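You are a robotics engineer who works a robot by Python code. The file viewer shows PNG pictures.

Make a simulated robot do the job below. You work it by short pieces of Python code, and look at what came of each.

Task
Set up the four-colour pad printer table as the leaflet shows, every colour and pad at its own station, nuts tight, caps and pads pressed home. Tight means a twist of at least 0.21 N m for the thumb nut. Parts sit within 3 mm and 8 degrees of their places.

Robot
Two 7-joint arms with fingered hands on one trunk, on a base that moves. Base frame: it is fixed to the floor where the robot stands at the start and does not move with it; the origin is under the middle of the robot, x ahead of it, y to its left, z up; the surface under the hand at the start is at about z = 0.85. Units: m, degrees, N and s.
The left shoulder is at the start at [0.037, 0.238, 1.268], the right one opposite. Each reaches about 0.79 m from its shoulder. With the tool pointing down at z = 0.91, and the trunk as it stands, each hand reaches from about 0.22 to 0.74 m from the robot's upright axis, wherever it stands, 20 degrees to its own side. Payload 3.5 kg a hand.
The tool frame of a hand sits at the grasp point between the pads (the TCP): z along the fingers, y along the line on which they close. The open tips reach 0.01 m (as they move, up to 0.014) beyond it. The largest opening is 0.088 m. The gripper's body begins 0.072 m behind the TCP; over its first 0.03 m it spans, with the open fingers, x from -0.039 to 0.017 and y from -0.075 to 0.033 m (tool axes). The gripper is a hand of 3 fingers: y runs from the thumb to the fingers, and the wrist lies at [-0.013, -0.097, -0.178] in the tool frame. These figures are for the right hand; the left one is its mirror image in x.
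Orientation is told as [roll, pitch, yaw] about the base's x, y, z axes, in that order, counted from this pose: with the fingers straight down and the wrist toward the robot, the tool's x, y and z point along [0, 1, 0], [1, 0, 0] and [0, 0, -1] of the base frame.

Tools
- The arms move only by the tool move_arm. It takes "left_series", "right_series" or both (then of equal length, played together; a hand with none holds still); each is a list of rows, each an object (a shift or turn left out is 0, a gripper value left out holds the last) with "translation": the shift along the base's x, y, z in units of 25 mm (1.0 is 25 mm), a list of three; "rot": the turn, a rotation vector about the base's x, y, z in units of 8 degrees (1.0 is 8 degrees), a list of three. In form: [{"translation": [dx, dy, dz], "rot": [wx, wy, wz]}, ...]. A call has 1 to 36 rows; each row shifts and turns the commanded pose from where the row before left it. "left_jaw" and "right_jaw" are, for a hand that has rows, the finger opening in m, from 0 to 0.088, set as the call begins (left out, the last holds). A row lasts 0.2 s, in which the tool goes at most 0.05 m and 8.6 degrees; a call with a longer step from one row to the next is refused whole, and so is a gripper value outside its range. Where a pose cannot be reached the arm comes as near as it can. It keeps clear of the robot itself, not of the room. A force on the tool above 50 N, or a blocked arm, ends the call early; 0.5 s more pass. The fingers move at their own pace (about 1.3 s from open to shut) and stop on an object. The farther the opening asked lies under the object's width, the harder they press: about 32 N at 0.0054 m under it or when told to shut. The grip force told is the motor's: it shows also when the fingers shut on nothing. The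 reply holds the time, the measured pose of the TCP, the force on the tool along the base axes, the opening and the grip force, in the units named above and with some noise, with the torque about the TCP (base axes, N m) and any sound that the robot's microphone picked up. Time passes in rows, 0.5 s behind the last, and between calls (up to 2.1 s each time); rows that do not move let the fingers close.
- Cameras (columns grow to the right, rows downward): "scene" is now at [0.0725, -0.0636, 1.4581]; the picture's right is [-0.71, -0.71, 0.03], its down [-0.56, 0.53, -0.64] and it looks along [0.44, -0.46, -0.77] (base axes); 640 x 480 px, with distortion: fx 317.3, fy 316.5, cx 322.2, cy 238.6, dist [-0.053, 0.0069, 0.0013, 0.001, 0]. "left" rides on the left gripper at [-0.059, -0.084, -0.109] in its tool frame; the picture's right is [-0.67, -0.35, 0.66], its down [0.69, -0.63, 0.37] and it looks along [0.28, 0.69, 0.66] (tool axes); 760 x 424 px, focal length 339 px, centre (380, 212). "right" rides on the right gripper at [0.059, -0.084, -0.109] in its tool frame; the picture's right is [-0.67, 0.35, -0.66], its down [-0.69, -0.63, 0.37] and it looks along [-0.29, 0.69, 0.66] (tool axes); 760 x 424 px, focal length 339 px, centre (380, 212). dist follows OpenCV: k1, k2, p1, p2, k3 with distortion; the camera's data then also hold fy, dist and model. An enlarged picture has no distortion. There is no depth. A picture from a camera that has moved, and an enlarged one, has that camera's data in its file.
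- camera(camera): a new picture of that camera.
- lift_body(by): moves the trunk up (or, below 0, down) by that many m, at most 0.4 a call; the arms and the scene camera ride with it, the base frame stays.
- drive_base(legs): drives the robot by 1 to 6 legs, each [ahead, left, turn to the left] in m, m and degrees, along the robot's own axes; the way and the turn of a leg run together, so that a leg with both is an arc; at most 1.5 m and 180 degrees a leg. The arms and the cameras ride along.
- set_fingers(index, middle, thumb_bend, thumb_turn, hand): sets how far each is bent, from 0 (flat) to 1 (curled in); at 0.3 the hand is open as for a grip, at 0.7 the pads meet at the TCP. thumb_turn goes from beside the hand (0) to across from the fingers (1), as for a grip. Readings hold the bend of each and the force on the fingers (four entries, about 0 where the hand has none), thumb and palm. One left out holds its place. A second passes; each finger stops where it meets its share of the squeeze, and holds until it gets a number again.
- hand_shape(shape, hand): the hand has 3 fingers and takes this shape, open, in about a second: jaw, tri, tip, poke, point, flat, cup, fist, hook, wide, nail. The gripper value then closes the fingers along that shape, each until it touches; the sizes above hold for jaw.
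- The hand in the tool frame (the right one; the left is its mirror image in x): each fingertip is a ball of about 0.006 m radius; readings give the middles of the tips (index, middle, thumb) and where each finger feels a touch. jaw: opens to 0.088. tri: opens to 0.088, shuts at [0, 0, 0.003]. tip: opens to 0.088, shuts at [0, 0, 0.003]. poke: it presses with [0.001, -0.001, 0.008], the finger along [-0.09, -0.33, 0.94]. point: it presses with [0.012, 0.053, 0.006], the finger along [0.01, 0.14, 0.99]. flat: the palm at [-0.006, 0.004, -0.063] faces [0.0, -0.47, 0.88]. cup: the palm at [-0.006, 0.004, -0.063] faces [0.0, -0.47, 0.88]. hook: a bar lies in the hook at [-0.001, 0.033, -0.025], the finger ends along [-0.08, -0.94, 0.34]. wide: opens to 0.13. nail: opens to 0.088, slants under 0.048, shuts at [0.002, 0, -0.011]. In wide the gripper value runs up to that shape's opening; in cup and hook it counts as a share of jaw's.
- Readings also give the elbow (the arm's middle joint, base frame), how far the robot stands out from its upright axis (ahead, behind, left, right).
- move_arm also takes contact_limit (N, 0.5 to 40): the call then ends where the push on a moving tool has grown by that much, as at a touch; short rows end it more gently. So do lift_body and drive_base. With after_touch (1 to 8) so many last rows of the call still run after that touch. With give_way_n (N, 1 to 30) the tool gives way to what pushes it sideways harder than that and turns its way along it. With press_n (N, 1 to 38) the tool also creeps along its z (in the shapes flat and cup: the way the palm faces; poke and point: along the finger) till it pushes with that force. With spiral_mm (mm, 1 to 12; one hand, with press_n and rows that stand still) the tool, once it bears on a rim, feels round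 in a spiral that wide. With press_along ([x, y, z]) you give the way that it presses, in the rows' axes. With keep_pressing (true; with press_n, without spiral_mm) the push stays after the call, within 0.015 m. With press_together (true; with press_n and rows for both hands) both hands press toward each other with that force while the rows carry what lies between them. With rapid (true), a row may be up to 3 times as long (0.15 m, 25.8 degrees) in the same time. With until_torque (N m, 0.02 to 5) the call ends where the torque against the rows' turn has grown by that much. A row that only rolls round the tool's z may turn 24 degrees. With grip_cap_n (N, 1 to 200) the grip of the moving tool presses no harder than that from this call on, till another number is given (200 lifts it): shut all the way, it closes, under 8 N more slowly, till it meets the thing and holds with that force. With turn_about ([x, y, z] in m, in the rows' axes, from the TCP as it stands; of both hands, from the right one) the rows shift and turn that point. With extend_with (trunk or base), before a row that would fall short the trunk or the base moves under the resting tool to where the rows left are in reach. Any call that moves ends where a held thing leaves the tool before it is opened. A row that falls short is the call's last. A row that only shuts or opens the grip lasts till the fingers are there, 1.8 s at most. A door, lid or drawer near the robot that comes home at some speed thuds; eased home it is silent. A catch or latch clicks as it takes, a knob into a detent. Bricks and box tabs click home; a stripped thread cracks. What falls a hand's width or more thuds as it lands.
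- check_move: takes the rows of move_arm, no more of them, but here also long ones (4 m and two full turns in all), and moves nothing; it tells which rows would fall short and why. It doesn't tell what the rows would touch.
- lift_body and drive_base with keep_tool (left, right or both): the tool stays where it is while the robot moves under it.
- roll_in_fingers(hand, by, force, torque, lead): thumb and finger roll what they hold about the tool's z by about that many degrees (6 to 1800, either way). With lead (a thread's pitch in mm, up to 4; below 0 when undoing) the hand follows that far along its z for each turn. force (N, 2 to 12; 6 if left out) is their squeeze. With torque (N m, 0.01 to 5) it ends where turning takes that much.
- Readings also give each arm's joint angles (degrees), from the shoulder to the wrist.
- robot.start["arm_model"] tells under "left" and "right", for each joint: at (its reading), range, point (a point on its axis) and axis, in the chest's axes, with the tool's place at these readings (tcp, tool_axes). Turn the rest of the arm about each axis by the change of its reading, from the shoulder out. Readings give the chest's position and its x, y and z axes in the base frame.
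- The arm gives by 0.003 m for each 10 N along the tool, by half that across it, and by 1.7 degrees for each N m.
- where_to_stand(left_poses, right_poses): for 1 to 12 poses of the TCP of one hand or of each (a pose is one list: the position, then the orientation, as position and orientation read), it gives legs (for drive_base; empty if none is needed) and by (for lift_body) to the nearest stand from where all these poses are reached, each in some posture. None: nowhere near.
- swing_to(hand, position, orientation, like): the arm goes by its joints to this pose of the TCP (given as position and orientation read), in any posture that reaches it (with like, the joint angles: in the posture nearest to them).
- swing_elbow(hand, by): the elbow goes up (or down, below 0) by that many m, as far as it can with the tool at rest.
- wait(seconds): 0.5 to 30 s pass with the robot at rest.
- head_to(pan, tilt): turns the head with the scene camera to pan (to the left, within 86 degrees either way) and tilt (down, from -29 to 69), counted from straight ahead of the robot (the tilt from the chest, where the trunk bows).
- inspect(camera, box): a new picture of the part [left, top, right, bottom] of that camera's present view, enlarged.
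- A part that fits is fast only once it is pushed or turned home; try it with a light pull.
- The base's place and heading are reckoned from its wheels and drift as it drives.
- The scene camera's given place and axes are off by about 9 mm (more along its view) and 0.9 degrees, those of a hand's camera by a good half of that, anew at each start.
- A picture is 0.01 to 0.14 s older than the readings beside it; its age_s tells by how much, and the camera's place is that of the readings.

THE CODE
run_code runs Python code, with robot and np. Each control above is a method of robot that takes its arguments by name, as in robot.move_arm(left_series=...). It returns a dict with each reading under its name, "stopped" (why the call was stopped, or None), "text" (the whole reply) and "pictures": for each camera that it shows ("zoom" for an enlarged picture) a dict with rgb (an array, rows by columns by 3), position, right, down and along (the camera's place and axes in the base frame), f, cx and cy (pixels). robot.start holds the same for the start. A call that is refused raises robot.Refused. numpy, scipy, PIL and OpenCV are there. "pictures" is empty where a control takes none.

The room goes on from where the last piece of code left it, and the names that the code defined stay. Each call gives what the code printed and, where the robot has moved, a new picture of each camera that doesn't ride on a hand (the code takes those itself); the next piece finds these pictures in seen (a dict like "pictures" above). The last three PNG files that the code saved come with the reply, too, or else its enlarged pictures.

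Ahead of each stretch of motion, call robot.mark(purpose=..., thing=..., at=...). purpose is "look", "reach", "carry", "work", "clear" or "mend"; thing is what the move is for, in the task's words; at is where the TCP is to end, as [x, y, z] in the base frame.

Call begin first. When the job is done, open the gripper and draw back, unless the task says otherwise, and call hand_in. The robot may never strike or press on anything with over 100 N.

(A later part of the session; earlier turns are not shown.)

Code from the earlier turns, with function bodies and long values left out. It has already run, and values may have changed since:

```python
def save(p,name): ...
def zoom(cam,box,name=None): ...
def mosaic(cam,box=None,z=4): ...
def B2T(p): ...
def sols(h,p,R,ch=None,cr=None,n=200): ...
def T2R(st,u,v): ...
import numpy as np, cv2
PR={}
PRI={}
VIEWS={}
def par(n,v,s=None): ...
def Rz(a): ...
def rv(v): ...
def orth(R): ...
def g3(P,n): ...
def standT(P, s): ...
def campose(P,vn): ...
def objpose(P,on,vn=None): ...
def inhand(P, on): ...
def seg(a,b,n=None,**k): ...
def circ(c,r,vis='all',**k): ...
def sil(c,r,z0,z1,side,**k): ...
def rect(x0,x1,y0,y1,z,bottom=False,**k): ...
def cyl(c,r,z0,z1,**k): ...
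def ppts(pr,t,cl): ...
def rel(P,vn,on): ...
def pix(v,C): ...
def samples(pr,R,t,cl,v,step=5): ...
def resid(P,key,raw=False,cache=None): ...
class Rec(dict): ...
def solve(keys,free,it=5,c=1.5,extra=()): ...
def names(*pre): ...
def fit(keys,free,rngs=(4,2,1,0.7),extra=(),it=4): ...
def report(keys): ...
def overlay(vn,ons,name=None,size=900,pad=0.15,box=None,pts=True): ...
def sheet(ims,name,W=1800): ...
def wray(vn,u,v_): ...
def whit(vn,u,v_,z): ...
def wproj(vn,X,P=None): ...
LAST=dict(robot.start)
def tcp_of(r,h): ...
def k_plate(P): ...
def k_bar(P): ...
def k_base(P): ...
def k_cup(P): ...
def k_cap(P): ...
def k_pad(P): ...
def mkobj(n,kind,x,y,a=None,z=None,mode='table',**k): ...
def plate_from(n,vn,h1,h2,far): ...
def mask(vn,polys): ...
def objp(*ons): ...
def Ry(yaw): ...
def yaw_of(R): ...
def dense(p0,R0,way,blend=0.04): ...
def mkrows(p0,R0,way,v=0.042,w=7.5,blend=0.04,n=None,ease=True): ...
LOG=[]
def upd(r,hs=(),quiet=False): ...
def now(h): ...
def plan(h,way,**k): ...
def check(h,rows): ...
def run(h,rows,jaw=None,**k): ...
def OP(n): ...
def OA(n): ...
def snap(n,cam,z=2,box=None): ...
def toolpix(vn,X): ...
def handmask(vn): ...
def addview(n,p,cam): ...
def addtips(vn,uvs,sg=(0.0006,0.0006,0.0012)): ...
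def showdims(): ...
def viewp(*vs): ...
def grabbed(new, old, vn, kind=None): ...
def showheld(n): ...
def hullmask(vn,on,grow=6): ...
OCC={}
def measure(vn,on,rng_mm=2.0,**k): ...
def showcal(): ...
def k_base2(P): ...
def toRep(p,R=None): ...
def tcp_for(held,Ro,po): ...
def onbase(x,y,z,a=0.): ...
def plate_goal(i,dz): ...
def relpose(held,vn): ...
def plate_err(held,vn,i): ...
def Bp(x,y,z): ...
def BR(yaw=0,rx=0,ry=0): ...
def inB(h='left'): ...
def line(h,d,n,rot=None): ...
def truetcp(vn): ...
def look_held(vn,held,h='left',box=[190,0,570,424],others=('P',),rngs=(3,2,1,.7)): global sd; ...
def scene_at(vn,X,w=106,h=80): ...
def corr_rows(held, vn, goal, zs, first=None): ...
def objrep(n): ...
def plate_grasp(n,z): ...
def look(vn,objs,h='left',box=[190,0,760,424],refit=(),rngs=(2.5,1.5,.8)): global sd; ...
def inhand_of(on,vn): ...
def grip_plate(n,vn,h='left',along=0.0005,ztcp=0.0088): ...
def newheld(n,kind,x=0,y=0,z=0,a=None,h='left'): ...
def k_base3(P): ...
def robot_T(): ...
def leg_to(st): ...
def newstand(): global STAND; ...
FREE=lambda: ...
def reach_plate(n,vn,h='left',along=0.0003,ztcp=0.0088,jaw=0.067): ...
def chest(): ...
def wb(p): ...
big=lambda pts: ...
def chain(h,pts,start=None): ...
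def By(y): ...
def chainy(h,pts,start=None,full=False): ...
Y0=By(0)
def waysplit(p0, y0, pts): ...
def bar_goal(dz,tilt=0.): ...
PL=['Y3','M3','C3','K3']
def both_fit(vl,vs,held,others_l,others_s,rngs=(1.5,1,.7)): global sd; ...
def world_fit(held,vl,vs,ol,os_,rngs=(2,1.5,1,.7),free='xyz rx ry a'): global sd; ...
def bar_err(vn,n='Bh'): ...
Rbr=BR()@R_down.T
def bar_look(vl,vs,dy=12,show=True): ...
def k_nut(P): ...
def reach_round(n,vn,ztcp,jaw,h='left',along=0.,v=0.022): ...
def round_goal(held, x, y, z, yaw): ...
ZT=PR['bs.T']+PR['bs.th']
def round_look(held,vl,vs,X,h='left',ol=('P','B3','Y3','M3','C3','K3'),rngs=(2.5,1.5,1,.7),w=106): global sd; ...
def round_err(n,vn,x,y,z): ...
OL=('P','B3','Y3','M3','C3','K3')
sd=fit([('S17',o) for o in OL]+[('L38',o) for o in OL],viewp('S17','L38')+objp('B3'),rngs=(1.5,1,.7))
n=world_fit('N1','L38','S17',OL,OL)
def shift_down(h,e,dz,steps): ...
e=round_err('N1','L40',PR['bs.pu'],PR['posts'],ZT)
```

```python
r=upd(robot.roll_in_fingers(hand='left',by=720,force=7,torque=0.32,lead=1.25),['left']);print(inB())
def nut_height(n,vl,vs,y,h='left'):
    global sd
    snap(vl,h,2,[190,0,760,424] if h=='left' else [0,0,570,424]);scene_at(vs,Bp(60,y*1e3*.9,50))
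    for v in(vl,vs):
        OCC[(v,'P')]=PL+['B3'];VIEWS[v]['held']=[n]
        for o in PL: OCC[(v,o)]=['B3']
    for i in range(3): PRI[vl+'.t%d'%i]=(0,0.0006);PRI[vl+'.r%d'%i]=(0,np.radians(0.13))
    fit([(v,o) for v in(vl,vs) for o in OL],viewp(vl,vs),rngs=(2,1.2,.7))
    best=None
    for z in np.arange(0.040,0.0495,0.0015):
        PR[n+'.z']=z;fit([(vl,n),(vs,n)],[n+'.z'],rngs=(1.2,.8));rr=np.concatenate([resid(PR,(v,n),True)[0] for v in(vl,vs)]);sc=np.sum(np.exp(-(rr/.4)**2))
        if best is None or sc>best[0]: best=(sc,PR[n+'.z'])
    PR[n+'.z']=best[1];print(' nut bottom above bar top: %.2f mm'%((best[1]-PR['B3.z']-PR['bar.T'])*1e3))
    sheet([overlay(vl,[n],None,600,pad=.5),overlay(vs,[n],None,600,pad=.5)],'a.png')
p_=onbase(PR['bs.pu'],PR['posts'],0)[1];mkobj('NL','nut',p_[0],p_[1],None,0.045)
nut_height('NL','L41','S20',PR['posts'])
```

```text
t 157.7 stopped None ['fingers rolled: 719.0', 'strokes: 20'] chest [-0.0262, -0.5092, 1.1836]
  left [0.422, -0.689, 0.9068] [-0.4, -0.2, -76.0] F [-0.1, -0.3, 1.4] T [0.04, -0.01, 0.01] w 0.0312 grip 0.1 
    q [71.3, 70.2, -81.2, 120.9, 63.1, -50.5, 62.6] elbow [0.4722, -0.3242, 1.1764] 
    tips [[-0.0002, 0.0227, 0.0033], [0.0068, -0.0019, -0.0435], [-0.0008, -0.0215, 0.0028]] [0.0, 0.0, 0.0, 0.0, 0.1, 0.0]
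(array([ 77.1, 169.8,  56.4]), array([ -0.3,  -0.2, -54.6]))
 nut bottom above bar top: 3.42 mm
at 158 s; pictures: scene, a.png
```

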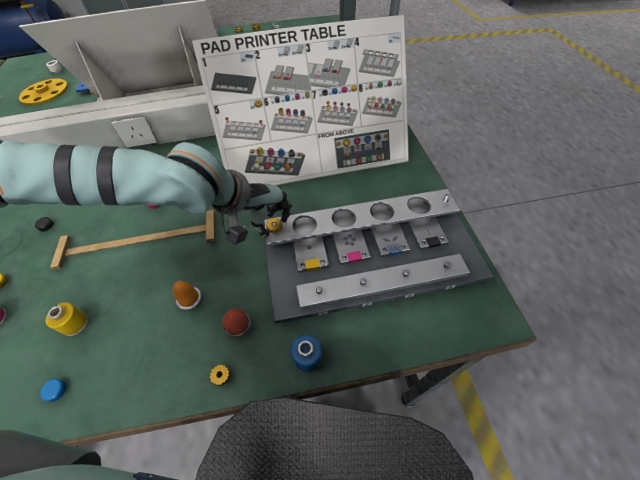

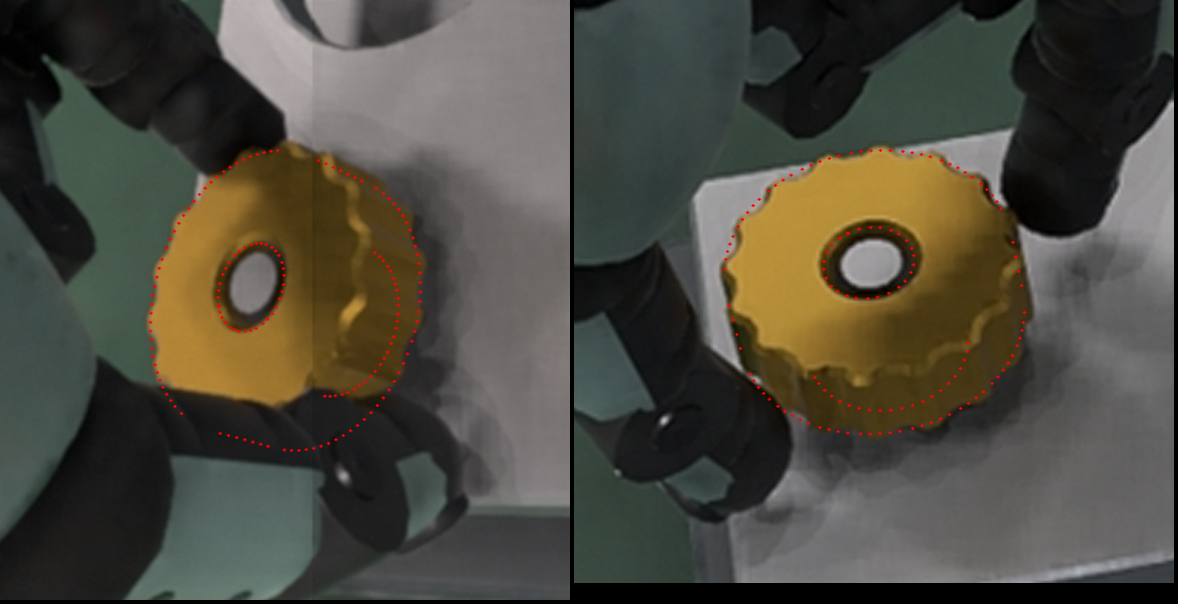

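```python
r=upd(robot.roll_in_fingers(hand='left',by=1080,force=7,torque=0.32,lead=1.25),['left']);print(inB())
nut_height('NL','L42','S21',PR['posts'])
```

```text
t 223.8 stopped None ['left_mean force: [-0.51, -0.25, -0.55]', 'right_mean force: [0.07, 0.03, 0.18]', 'fingers rolled: 658.0', 'strokes: 19'] chest [-0.0261, -0.5092, 1.1836]
  left [0.4141, -0.6867, 0.9065] [-1.0, -0.1, -84.0] F [0.0, -0.2, -0.6] T [0.02, 0.0, -0.01] w 0.0359 grip 0.1 
    q [66.4, 70.3, -75.2, 119.9, 70.8, -48.3, 46.4] elbow [0.4722, -0.317, 1.1667] 
    tips [[-0.0002, 0.0227, 0.0033], [0.0076, -0.0024, -0.0396], [-0.0003, -0.0238, 0.0026]] [0.0, 0.0, 0.1, 0.0, 0.1, 0.0]
(array([ 68.8, 168.3,  55.7]), array([ -0.9,  -0. , -62.8]))
 nut bottom above bar top: 1.72 mm
at 224 s; pictures: scene, a.png
```

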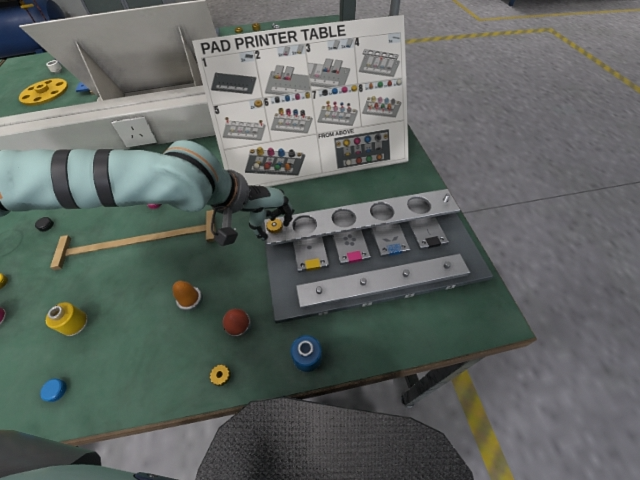

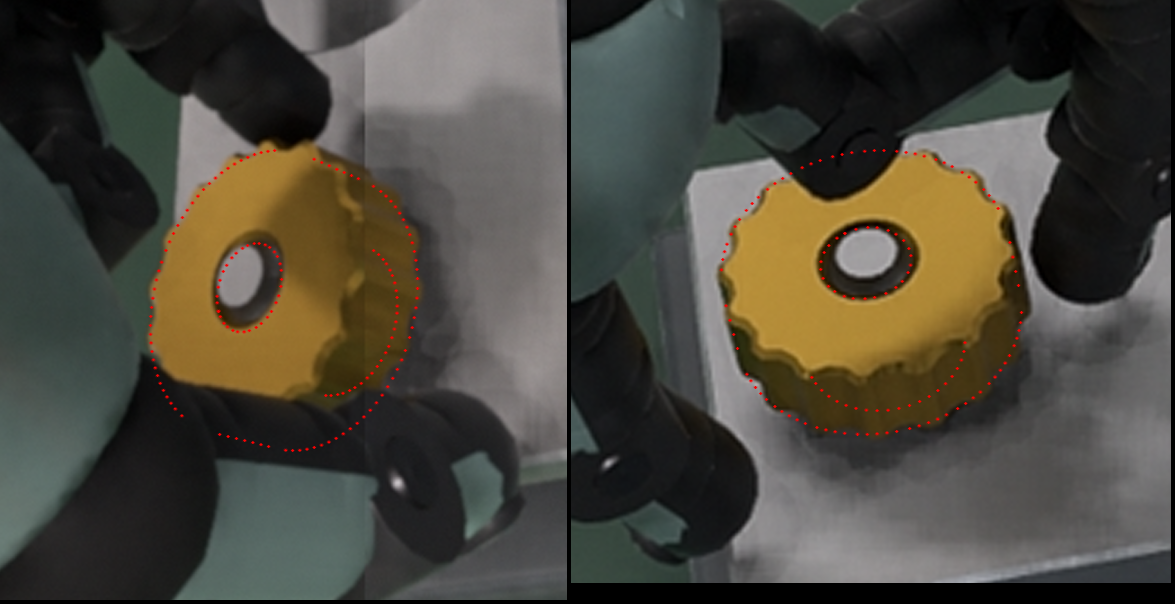

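```python
print(r['text']);print({k:v for k,v in r.items() if k not in robot.start and k!='pictures'})
print(LOG[-2]['text'][-400:])
u=wproj('L42',OP('NL')+[0,0,.004])/2+[190,0]
p=zoom('left',[u[0]-63,u[1]-35,u[0]+63,u[1]+35],'a.png')
```

```text
time_s: 223.8
left_position: [0.4141, -0.6867, 0.9065]
left_orientation: [-1.0, -0.1, -84.0]
left_contact_force: [0.0, -0.2, -0.6]
left_mean force: [-0.51, -0.25, -0.55]
left_wrist_torque: [0.02, 0.0, -0.01]
left_width: 0.0359
left_finger_force: 0.1
left_shape: tip
left_bend: [0.54, 0.93, 0.53, 1.0]
left_finger forces: [0.0, 0.0, 0.1, 0.0, 0.1, 0.0]
left_fingertips: [[-0.0002, 0.0227, 0.0033], [0.0076, -0.0024, -0.0396], [-0.0003, -0.0238, 0.0026]]
left_joint angles: [66.4, 70.3, -75.2, 119.9, 70.8, -48.3, 46.4]
left_elbow: [0.4722, -0.317, 1.1667]
right_position: [-0.0434, -1.0231, 1.0052]
right_orientation: [0.1, 0.3, -41.3]
right_contact_force: [-0.2, -0.1, -0.3]
right_mean force: [0.07, 0.03, 0.18]
right_wrist_torque: [0.02, -0.02, 0.0]
right_width: 0.0875
right_finger_force: 0.1
right_shape: jaw
right_bend: [0.3, 0.3, 0.3, 0.97]
right_finger forces: [0.0, 0.0, 0.0, 0.0, 0.0, 0.1]
right_fingertips: [[0.0054, 0.0492, 0.0022], [-0.0088, 0.0497, 0.0032], [0.0003, -0.05, 0.0006]]
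right_joint angles: [21.7, 138.3, -46.3, 141.2, 53.4, -16.6, 82.2]
right_elbow: [-0.3021, -0.8752, 1.3919]
trunk travel left (down, up): [-0.259, 0.196]
robot x, y, heading: [-0.0279, -0.5072, -41.5]
stands out: [0.49, 0.25, 0.54, 0.529]
chest position: [-0.0261, -0.5092, 1.1836]
chest axes: [[0.7463, -0.6574, -0.1044], [0.661, 0.7504, 0.0003], [0.0781, -0.0692, 0.9945]]
head pan, tilt: [7.9, 50.0]
fingers rolled: 658.0
strokes: 19
{'left_mean force': [-0.51, -0.25, -0.55], 'right_mean force': [0.07, 0.03, 0.18], 'fingers rolled': 658.0, 'strokes': 19}
6.3, 141.2, 53.4, -16.5, 82.2]
right_elbow: [-0.302, -0.8763, 1.3918]
trunk travel left (down, up): [-0.259, 0.196]
robot x, y, heading: [-0.0279, -0.5072, -41.5]
stands out: [0.498, 0.25, 0.537, 0.529]
chest position: [-0.0262, -0.5092, 1.1836]
chest axes: [[0.7463, -0.6574, -0.1043], [0.661, 0.7504, 0.0004], [0.0781, -0.0692, 0.9945]]
head pan, tilt: [7.9, 50.0]
fingers rolled: 719.0
strokes: 20
at 224 s; pictures: a.png
```

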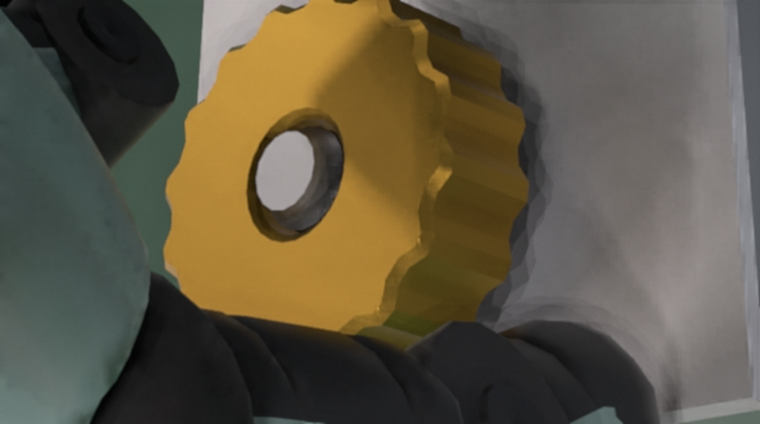

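```python
def centre_on(vn,X,h='left',yaw=None,across=0.0,along=0.0):
    pt,Rt=truetcp(vn);R=Ry(yaw_of(Rt) if yaw is None else yaw);g=X-R@[along,across,0];return mkrows(pt,Rt,[(g,R)],v=0.006,w=5)
XN=toRep(OP('NL'))[0]+[0,0,0.012]
run('left',centre_on('L42',XN,across=0.0005));print(inB())
run('left',[{}],jaw=0.0,grip_cap_n=26);print(inB(),LAST.get('left_touch'))
def twist(h,deg,n,**k):
    r=run(h,line(h,[0,0,0],n,[0,0,-deg]),**k);print(inB(h),LAST.get(h+'_touch'));return r
r=twist('left',36,12,until_torque=0.3)
nut_height('NL','L43','S22',PR['posts'])
```

```text
t 224.6 stopped None ["left joints allow a turn about the tool's z of: [260.0, -80.0]"] chest [-0.0261, -0.5093, 1.1836]
  left [0.4231, -0.6894, 0.9063] [0.0, -0.3, -84.1] F [0.1, -0.3, -0.4] T [0.02, -0.02, -0.02] w 0.0359 grip 0.0 
    q [66.6, 70.1, -75.3, 118.5, 71.0, -48.0, 45.0] elbow [0.4691, -0.3192, 1.1663] 
    tips [[-0.0002, 0.0227, 0.0033], [0.0076, -0.0024, -0.0396], [-0.0003, -0.0238, 0.0026]] [0.0, 0.1, 0.1, 0.0, 0.1, 0.0]
(array([ 78.9, 169.6,  55.3]), array([  0.1,  -0.2, -62.8]))
t 225.9 stopped None ['left_mean force: [-0.07, -0.66, 0.03]', 'left_touch: [[-0.0007, 0.0152, 0.0036], -, [0.0009, -0.0143, 0.0013]]', 'right_mean force: [0.01, -0.1, -0.07]', "left joints allow a turn about the tool's z of: [260.0, -80.0]"] chest [-0.0259, -0.5092, 1.1836]
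  left [0.4231, -0.6894, 0.9062] [0.0, -0.3, -84.1] F [-0.3, -0.8, 0.6] T [-0.03, -0.06, -0.04] w 0.0211 grip 25.6 
    q [66.6, 70.1, -75.2, 118.6, 70.8, -47.9, 45.0] elbow [0.4691, -0.3192, 1.1663] 
    tips [[0.0001, 0.0175, 0.0031], [0.0068, -0.0028, -0.0451], [-0.0004, -0.0177, 0.0018]] [25.3, 0.0, 0.0, 0.0, 24.0, 0.0]
(array([ 79.1, 169.6,  55.2]), array([  0.1,  -0.3, -62.8])) [[-0.0007, 0.0152, 0.0036], None, [0.0009, -0.0143, 0.0013]]
t 231.0 stopped None ['left_touch: [[-0.0013, 0.0148, 0.003], -, [0.0005, -0.0132, 0.0018]]', "left joints allow a turn about the tool's z of: [230.0, -120.0]"] chest [-0.0262, -0.5097, 1.1837]
  left [0.4241, -0.6912, 0.9051] [-0.4, -0.8, -119.4] F [-1.4, -1.4, -0.3] T [-0.01, 0.01, 0.24] w 0.0205 grip 26.1 
    q [66.8, 67.2, -72.6, 104.4, 118.1, -50.5, -25.1] elbow [0.4712, -0.3313, 1.1589] 
    tips [[-0.0009, 0.0175, 0.0024], [0.0077, -0.0011, -0.0488], [-0.0008, -0.0184, 0.0024]] [27.4, 0.0, 0.0, 0.0, 25.3, 0.0]
(array([ 78.8, 168.6,  54.8]), array([ -0.2,  -0.6, -98.3])) [[-0.0013, 0.0148, 0.003], None, [0.0005, -0.0132, 0.0018]]
 nut bottom above bar top: 1.42 mm
at 231 s; pictures: scene, a.png
```

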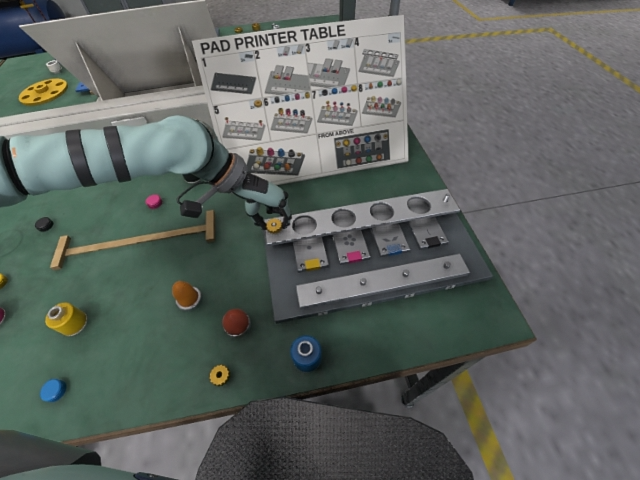

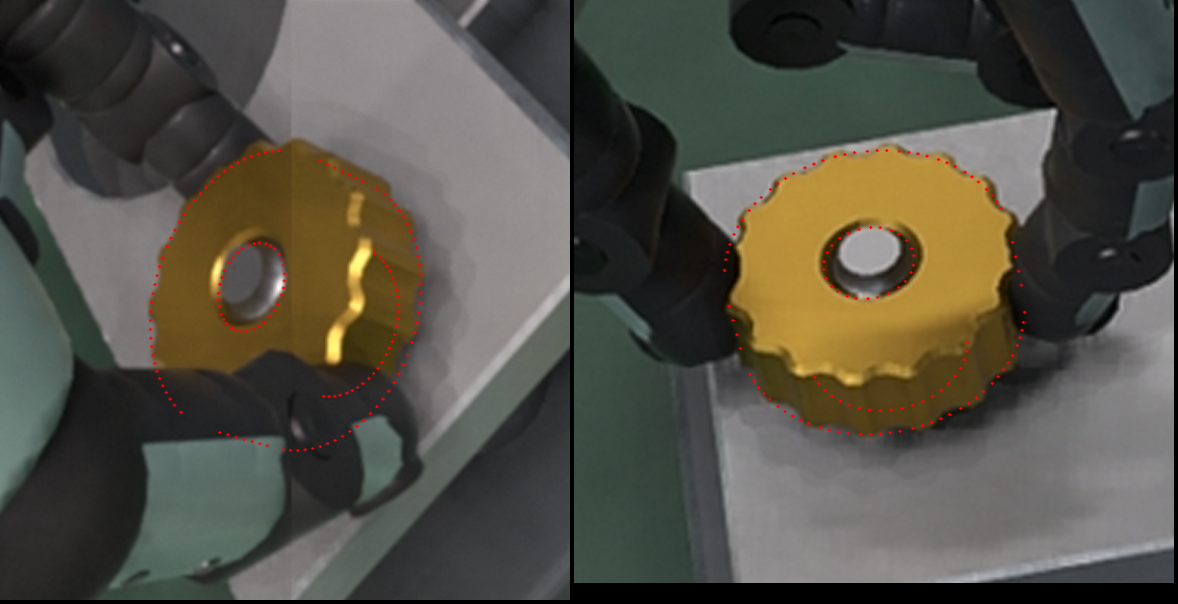

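```python
r=twist('left',15,5,until_torque=0.1)
nut_height('NL','L44','S23',PR['posts'])
```

```text
t 232.3 stopped None ['left_touch: [[-0.0011, 0.015, 0.0035], -, [0.0, -0.0141, 0.0024]]', "left joints allow a turn about the tool's z of: [210.0, -130.0]"] chest [-0.0267, -0.5108, 1.1835]
  left [0.4241, -0.6914, 0.9052] [-0.3, -0.4, -134.5] F [-0.4, -2.7, 0.2] T [-0.03, 0.01, 0.35] w 0.0206 grip 25.7 
    q [66.4, 63.3, -69.6, 97.7, 130.5, -63.4, -40.8] elbow [0.4708, -0.3484, 1.1469] 
    tips [[-0.0003, 0.0179, 0.003], [0.0077, -0.0011, -0.0488], [-0.0008, -0.0184, 0.0024]] [28.5, 0.0, 0.1, 0.0, 25.9, 0.0]
(array([ 79.2, 168.7,  55.5]), array([  -0.1,   -0.3, -113.3])) [[-0.0011, 0.015, 0.0035], None, [0.0, -0.0141, 0.0024]]
 nut bottom above bar top: 1.97 mm
at 232 s; pictures: scene, a.png
```

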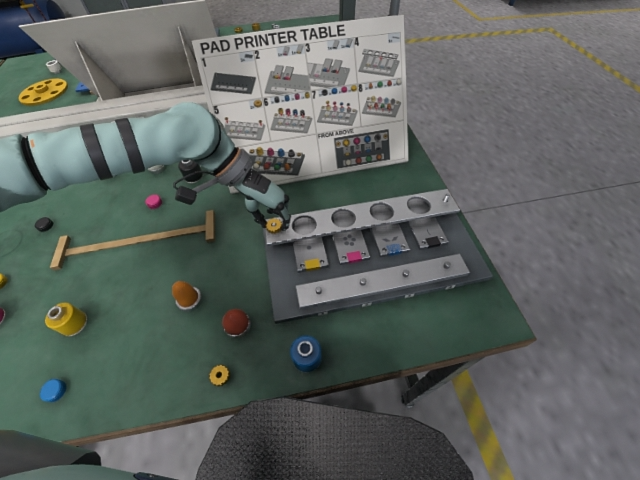

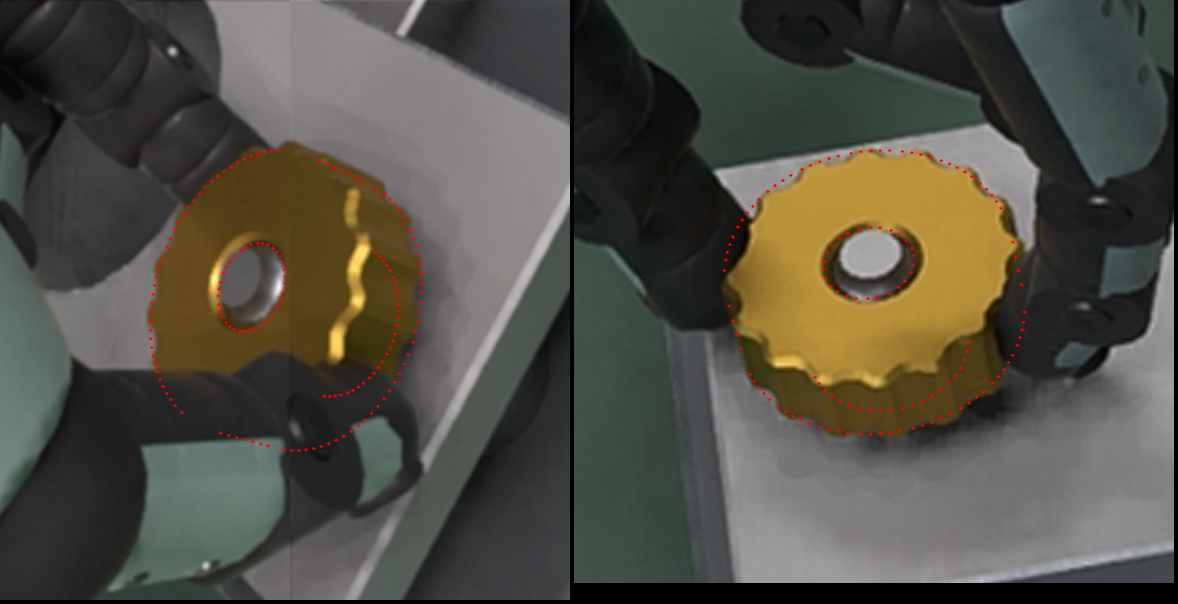

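```python
robot.mark(purpose='clear',thing='thumb nut',at=[float(a) for a in now('left')[0]+[0,0,0.06]])
run('left',[{}],jaw=0.042)
bn=wb(toRep(OP('onut2'))[0]);print(bn,inB('right'))
pY_=toRep(OP('ocupY'))[0];by_=wb(pY_)
p0,R0_=now('left');y0=yaw_of(R0_)
for yc in(-20,-50,-80): print('L',yc,chainy('left',[(Bp(78,172,105),y0),(Bp(by_[0],by_[1],110),Y0+yc),(Bp(by_[0],by_[1],30),Y0+yc),(Bp(by_[0],by_[1],115),Y0+yc),(Bp(78,114,110),Y0-60),(Bp(78,114,55),Y0-60)]))
for yaw in(45,70,90,110):
    Q,E=sols('right',Bp(bn[0],bn[1],12),BR(yaw),*chest());o=np.argsort(E[:,2]);print(yaw,len(Q))
    for i in o[::max(1,len(o)//5)]: print('   ',np.round(Q[i]),np.round(wb(E[i])))
```

```text
t 233.5 stopped None ['left_mean force: [0.01, -1.27, -0.56]', 'right_mean force: [0.16, -0.17, 0.16]', "left joints allow a turn about the tool's z of: [210.0, -130.0]"] chest [-0.0263, -0.5103, 1.1826]
  left [0.424, -0.6909, 0.9054] [-0.3, -0.4, -135.0] F [0.3, -0.7, -0.3] T [0.02, -0.01, 0.0] w 0.0413 grip 0.1 
    q [66.5, 63.1, -69.6, 97.6, 130.7, -63.8, -41.2] elbow [0.4696, -0.3495, 1.1486] 
    tips [[0.0004, 0.0264, 0.0037], [0.0071, -0.0028, -0.0421], [0.0005, -0.0276, 0.0027]] [0.1, 0.1, 0.0, 0.0, 0.1, 0.0]
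[-154.7246  286.8734    0.    ] (array([-235. , -309.1,  154.3]), array([  0.1,   0.4, -20.3]))
L -20 every row is in reach
L -50 every row is in reach
L -80 every row is in reach
45 54
    [  13.  -14.  -65.  110.   32. -107.   38.] [-377.   20.   47.]
    [   7.  -17.  -63.  110.   28. -107.   31.] [-399.   40.   49.]
    [   5.  -18.  -63.  110.   26. -106.   29.] [-407.   48.   51.]
    [  26.   -9.  -69.  110.   39. -107.   51.] [-328.  -18.   55.]
    [ 75.   1. -90. 111.  54. -85.  92.] [-158.  -71.  212.]
    [ 138.  -15. -116.  110.   35.  -42.  152.] [-186.   93.  451.]
70 83
    [  15.  -16.  -57.  107.   51. -111.   13.] [-363.   22.   52.]
    [ 12. -18. -56. 107. 156. 112. 117.] [-375.   36.   53.]
    [ 45.  -1. -70. 108.  61. -91.  35.] [-249.  -70.   98.]
    [  79.    5.  -90.  108. -153.   62. -158.] [-151.  -91.  233.]
    [ 116.   -2. -112.  108. -159.   31.  -97.] [-135.   -5.  395.]
    [ 146.  -18. -124.  107.  147.   29.  -14.] [-206.  115.  465.]
90 92
    [  20.  -18.  -52.  101.   68. -118.   -1.] [-339.   25.   61.]
    [  45.   -3.  -66.  102. -159.   92.  135.] [-245.  -63.  101.]
    [  61.    3.  -75.  102. -144.   75.  152.] [-195.  -90.  155.]
    [ 102.    3. -104.  102. -119.   26. -163.] [-127.  -52.  344.]
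    [ 120.   -4. -116.  102. -158.    7.  -98.] [-141.    8.  412.]
    [ 142.  -17. -127.  101.  -61.  -27. -158.] [-194.  102.  458.]
110 82
    [  29.  -18.  -50.   93.   85. -124.  -11.] [-301.   18.   77.]
    [  45.   -8.  -60.   93. -154.  103.  106.] [-244.  -38.  103.]
    [  78.    3.  -85.   94. -110.   60.  134.] [-151.  -81.  229.]
    [ 104.    1. -105.   94.  -70.   27.  134.] [-128.  -40.  346.]
    [ 123.   -7. -119.   93. -155.  -16. -103.] [-147.   28.  417.]
    [ 140.  -18. -130.   93.  -98.  -34. -135.] [-190.  102.  448.]
at 234 s; pictures: scene
```

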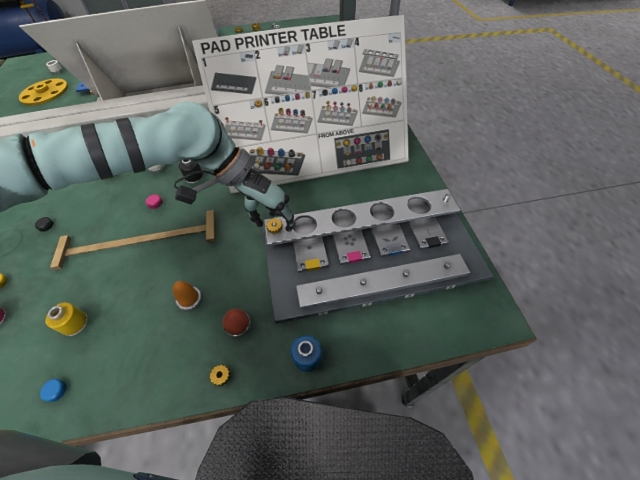

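```python
def pair_rows(wl,wr,**k):
    a=mkrows(*now('left'),wl,**k);b=mkrows(*now('right'),wr,**k);n=max(len(a),len(b))
    return mkrows(*now('left'),wl,n=n,**k),mkrows(*now('right'),wr,n=n,**k)
def check2(a,b): print(len(a),'rows:',[l for l in robot.check_move(left_series=a,right_series=b)['text'].split('\n') if 'fingertips' not in l])
pr0,Rr0=now('right');yr0=yaw_of(Rr0)
wl=waysplit(p0,y0,[(Bp(78,175,105),y0+3),(Bp(by_[0],by_[1]-10,118),Y0-35),(Bp(by_[0],by_[1],100),Y0-35)])
for yaw in(70,90):
  for mid in((-90,-130,140,25),(-50,-100,130,40),(-130,-60,130,50)):
    pts=[(Bp(*mid[:3]),Y0+mid[3]),(Bp(-110,150,105),Y0+yaw-10),(Bp(bn[0],bn[1]-10,85),Y0+yaw),(Bp(bn[0],bn[1],60),Y0+yaw)]
    a,b=pair_rows(wl,waysplit(pr0,yr0,pts),v=0.046,w=8.3,blend=0.03);print(yaw,mid)
    dn=line('right',[0,0,-0.048],2);check2(a+[{},{}],b+dn)
```

```text
70 (-90, -130, 140, 25)
19 rows: ['every row is in reach']
70 (-50, -100, 130, 40)
20 rows: ['every row is in reach']
70 (-130, -60, 130, 50)
20 rows: ['right hand would fall short: row 8, 11, 12, 13, 14, 15, 16, 17, 18, 19, 20 (row 8: joint 2 at its end (1 is at the shoulder); short by 0.018 m and 4.0 degrees; another posture of the arm reaches the last pose; with extend_with the robot looks for a place from which the rows are in reach)']
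90 (-90, -130, 140, 25)
19 rows: ['every row is in reach']
90 (-50, -100, 130, 40)
20 rows: ['every row is in reach']
90 (-130, -60, 130, 50)
20 rows: ['right hand would fall short: row 8, 11, 12, 13, 14, 15, 16, 17, 18, 19, 20 (row 8: joint 2 at its end (1 is at the shoulder); short by 0.018 m and 4.0 degrees; another posture of the arm reaches the last pose; with extend_with the robot looks for a place from which the rows are in reach)']
at 234 s; pictures: scene
```

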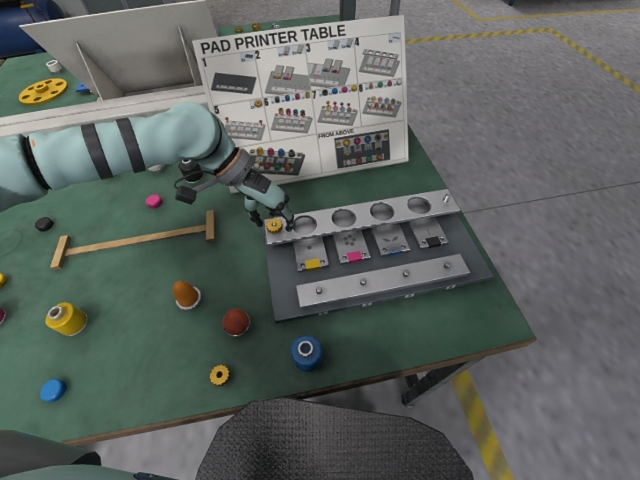

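```python
import inspect
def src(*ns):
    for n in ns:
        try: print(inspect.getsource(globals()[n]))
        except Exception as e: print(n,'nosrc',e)
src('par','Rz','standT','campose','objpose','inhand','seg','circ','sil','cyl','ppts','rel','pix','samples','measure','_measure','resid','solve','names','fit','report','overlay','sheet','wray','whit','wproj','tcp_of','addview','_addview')
```

```text
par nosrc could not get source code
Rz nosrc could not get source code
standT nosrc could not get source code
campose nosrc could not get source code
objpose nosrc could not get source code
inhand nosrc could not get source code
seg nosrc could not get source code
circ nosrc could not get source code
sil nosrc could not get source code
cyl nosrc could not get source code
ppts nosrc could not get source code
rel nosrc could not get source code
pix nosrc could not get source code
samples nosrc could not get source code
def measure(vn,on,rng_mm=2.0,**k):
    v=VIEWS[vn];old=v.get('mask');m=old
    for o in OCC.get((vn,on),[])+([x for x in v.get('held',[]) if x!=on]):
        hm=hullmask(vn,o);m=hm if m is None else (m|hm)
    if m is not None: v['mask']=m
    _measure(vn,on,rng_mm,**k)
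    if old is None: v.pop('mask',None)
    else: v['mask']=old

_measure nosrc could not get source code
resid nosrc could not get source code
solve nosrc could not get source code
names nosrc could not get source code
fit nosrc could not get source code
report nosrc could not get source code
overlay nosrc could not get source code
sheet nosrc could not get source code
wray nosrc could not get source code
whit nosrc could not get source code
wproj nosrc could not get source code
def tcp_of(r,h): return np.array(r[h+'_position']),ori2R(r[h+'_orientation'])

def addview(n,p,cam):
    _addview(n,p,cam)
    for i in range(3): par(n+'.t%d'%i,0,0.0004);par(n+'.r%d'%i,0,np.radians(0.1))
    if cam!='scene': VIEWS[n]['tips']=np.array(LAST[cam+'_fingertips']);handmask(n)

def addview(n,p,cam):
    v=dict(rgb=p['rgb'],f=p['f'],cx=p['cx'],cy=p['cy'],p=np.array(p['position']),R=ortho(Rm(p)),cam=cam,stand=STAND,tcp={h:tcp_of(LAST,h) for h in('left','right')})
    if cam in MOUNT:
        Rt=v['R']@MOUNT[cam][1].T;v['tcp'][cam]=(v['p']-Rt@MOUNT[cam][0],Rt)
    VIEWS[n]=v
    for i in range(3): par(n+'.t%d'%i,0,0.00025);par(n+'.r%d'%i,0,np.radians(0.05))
at 234 s; pictures: none, as the robot has not moved
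```

```python
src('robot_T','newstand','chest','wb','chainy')
p=mosaic('scene',None,2);save(p,'a.png')
for n in ['onut2','ocupY','ocupM','ocupC','ocupK','ocapY','ocapM','ocapC','ocapK','opadW','opadR2','opadG','opadO']:
    q=toRep(OP(n))[0];print(n,np.round(wb(q),0),np.round(q,3),np.round(B2T(OP(n)),3))
print(wl if 'wl' in globals() else None)
print(Y0,bn)
```

```text
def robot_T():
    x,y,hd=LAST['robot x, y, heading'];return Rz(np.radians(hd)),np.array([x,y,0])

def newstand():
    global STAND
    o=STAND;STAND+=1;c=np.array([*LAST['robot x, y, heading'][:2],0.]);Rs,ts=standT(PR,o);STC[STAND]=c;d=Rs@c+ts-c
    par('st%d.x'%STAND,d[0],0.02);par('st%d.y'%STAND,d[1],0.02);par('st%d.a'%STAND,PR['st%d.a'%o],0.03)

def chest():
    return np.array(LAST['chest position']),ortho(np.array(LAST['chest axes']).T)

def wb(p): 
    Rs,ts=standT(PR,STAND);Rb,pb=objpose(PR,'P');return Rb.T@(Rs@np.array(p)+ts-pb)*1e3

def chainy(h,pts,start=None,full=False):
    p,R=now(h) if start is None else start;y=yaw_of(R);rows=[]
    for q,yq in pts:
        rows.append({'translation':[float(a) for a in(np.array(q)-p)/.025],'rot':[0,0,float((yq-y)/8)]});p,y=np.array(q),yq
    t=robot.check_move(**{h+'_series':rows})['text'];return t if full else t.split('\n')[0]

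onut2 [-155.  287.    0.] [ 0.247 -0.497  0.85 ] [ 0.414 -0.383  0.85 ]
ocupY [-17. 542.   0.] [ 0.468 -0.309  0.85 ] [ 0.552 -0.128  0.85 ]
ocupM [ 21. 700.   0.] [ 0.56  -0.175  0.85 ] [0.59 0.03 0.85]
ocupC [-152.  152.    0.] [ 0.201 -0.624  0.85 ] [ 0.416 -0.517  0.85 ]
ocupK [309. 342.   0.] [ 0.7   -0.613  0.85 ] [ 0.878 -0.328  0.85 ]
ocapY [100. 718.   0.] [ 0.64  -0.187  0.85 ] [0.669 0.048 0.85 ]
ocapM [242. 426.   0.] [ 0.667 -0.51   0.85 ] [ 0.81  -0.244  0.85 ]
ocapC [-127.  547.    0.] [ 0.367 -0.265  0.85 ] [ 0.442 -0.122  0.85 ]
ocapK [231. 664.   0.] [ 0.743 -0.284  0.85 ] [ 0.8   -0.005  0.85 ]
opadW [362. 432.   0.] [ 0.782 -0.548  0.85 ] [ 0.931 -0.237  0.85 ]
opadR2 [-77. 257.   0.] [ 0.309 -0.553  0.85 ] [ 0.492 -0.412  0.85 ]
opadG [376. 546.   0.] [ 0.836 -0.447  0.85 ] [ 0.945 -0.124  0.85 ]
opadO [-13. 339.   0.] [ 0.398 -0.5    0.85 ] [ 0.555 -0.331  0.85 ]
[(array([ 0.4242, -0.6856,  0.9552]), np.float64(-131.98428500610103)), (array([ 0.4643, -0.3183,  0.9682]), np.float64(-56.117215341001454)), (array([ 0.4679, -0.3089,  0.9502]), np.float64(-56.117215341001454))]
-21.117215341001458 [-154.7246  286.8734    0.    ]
at 234 s; pictures: a.png
```

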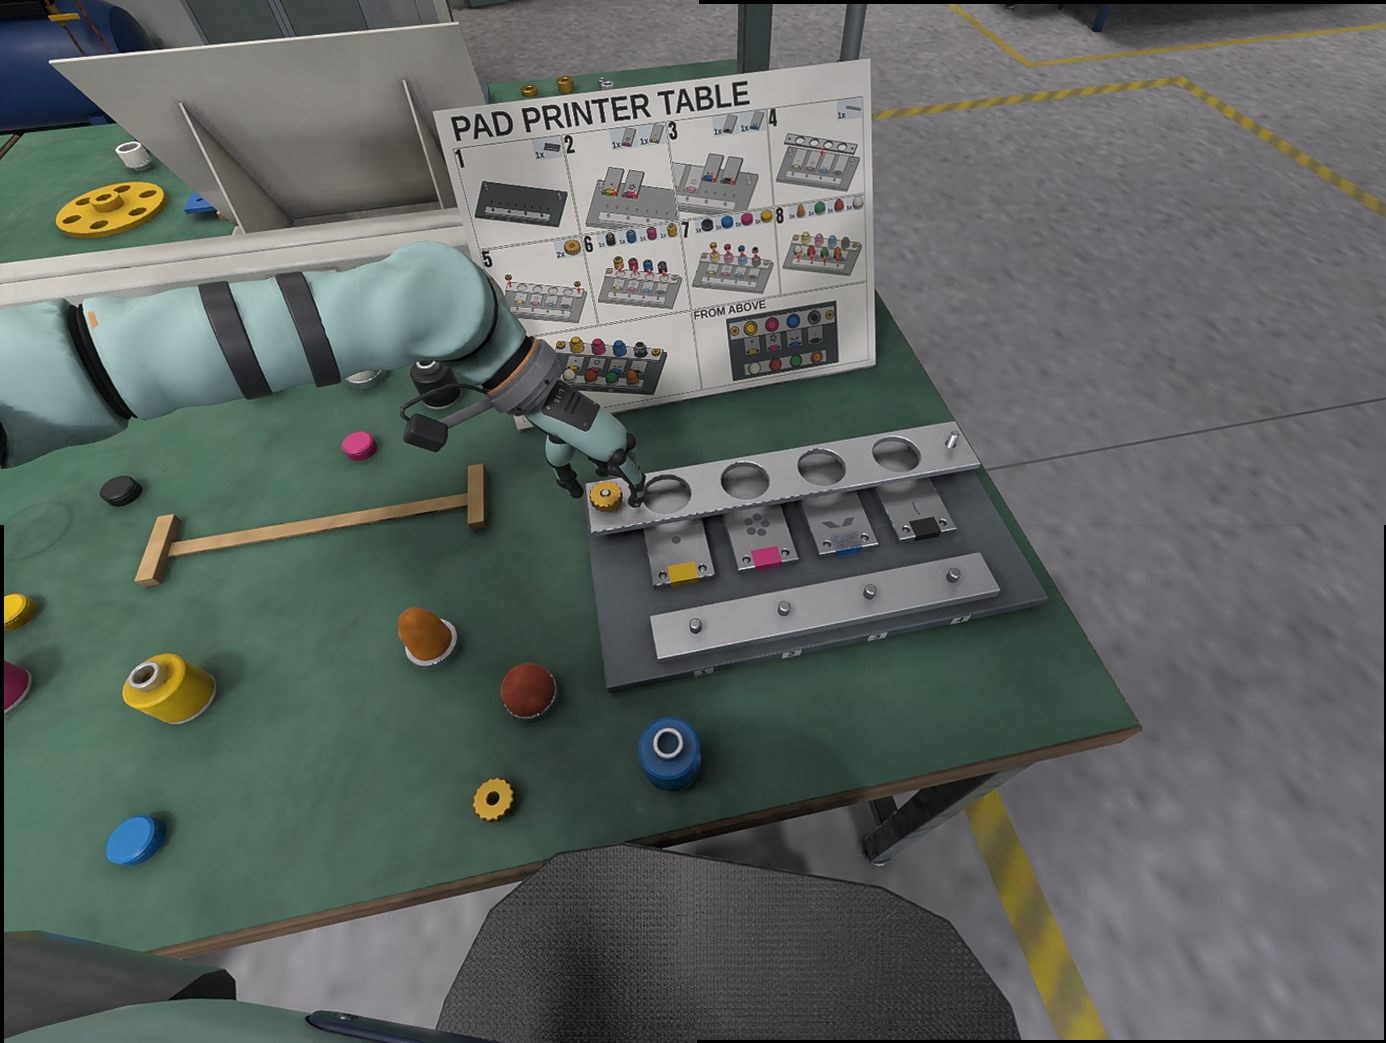

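```python
pr0,yr0=now('right')[0],yaw_of(now('right')[1]);yaw=70
pts=[(Bp(-90,-130,140),Y0+25),(Bp(-110,150,105),Y0+yaw-10),(Bp(bn[0],bn[1]-10,85),Y0+yaw),(Bp(bn[0],bn[1],60),Y0+yaw)]
try:
    a,b=pair_rows(wl,waysplit(pr0,yr0,pts),v=0.046,w=8.3,blend=0.03)
    check2(a,b)
    print(np.round(np.cumsum([r['translation'] for r in a],0)*25,1)[:5])
except Exception as e:
    import traceback;traceback.print_exc()
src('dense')
```

```text
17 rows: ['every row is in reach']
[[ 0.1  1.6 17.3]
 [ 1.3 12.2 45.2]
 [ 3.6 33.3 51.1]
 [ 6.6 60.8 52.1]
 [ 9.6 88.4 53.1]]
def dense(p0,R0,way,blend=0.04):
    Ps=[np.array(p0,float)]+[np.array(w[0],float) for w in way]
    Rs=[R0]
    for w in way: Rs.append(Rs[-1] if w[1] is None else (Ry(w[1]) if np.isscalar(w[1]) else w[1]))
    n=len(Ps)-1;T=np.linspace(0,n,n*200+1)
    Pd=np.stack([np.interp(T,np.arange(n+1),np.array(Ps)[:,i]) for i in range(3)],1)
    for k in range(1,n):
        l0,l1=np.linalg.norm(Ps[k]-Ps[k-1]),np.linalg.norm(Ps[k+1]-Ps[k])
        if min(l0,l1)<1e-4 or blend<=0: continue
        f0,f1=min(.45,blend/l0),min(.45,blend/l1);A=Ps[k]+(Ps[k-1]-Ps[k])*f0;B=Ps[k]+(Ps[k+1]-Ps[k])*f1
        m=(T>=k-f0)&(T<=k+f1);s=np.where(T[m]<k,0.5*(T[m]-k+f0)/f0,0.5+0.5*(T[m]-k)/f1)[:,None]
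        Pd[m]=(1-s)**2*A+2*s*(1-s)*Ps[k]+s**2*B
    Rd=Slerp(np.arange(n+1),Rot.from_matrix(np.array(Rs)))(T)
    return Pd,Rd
at 234 s; pictures: scene
```

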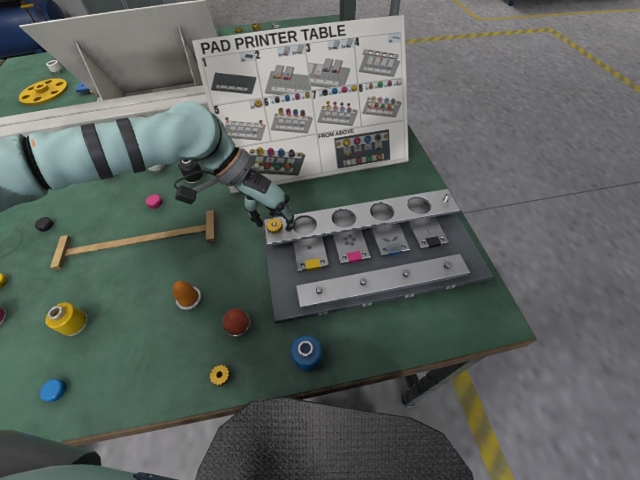

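```python
g=Bp(bn[0],bn[1],12.3)
robot.mark(purpose='reach',thing='second thumb nut (right hand); left hand leaves the tight nut for the yellow ink cup',at=[float(x) for x in g])
upd(robot.move_arm(left_series=a,right_series=b),['left','right'])
upd(robot.hand_shape(shape='tip',hand='right'),['right'])
print(inB('left'),inB('right'))
snap('R1','right',2)
save(VIEWS['R1'],'b.png')
overlay('R1',['onut2','opadR2','opadO','ocupY','ocapC'],'a.png',1500,box=(0,0,1520,848))
```

```text
t 238.3 stopped None ["left joints allow a turn about the tool's z of: [240.0, -30.0]", "right joints allow a turn about the tool's z of: [20.0, -100.0]"] chest [-0.0239, -0.5077, 1.1823]
  left [0.4663, -0.3063, 0.9495] [0.0, 0.2, -56.4] F [0.4, -0.5, 0.2] T [0.0, 0.01, 0.0] w 0.0416 grip 0.1 
    q [66.4, 140.0, -108.1, 131.2, 142.7, -16.0, -52.3] elbow [0.2456, -0.1118, 1.3251] 
    tips [[0.0004, 0.0264, 0.0037], [0.0073, -0.003, -0.0403], [0.0005, -0.0276, 0.0027]] [0.0, 0.1, 0.0, 0.1, 0.1, 0.1]
  right [0.2439, -0.4957, 0.9135] [0.3, 0.0, 48.8] F [-0.1, -0.4, -0.1] T [-0.01, -0.03, -0.05] w 0.0876 grip 0.1 
    q [65.5, 2.6, -73.7, 112.9, 70.0, -86.0, 50.4] elbow [0.0882, -0.8395, 1.0263] 
    tips [[0.0054, 0.0492, 0.0022], [-0.0088, 0.0497, 0.0032], [0.0003, -0.05, 0.0006]] [0.0, 0.1, 0.1, 0.0, 0.1, 0.0]
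t 239.2 stopped None [] chest [-0.024, -0.5078, 1.1823]
  right [0.2439, -0.4959, 0.9134] [0.3, 0.0, 48.8] F [0.2, 0.0, 0.3] T [-0.01, -0.02, 0.0] w 0.088 grip 0.1 
    q [65.5, 2.6, -73.7, 112.8, 70.0, -86.0, 50.3] elbow [0.0882, -0.8395, 1.0263] 
    tips [[-0.001, 0.0493, 0.0015], [-0.0074, -0.0033, -0.0364], [0.0003, -0.05, 0.0006]] [0.1, 0.1, 0.0, 0.0, 0.0, 0.0]
(array([-18.5, 541.6,  98.5]), array([  0.2,   0.2, -35. ])) (array([-156.4,  287. ,   62.3]), array([ 0.2,  0.1, 70. ]))
at 239 s; pictures: scene, b.png, a.png
```

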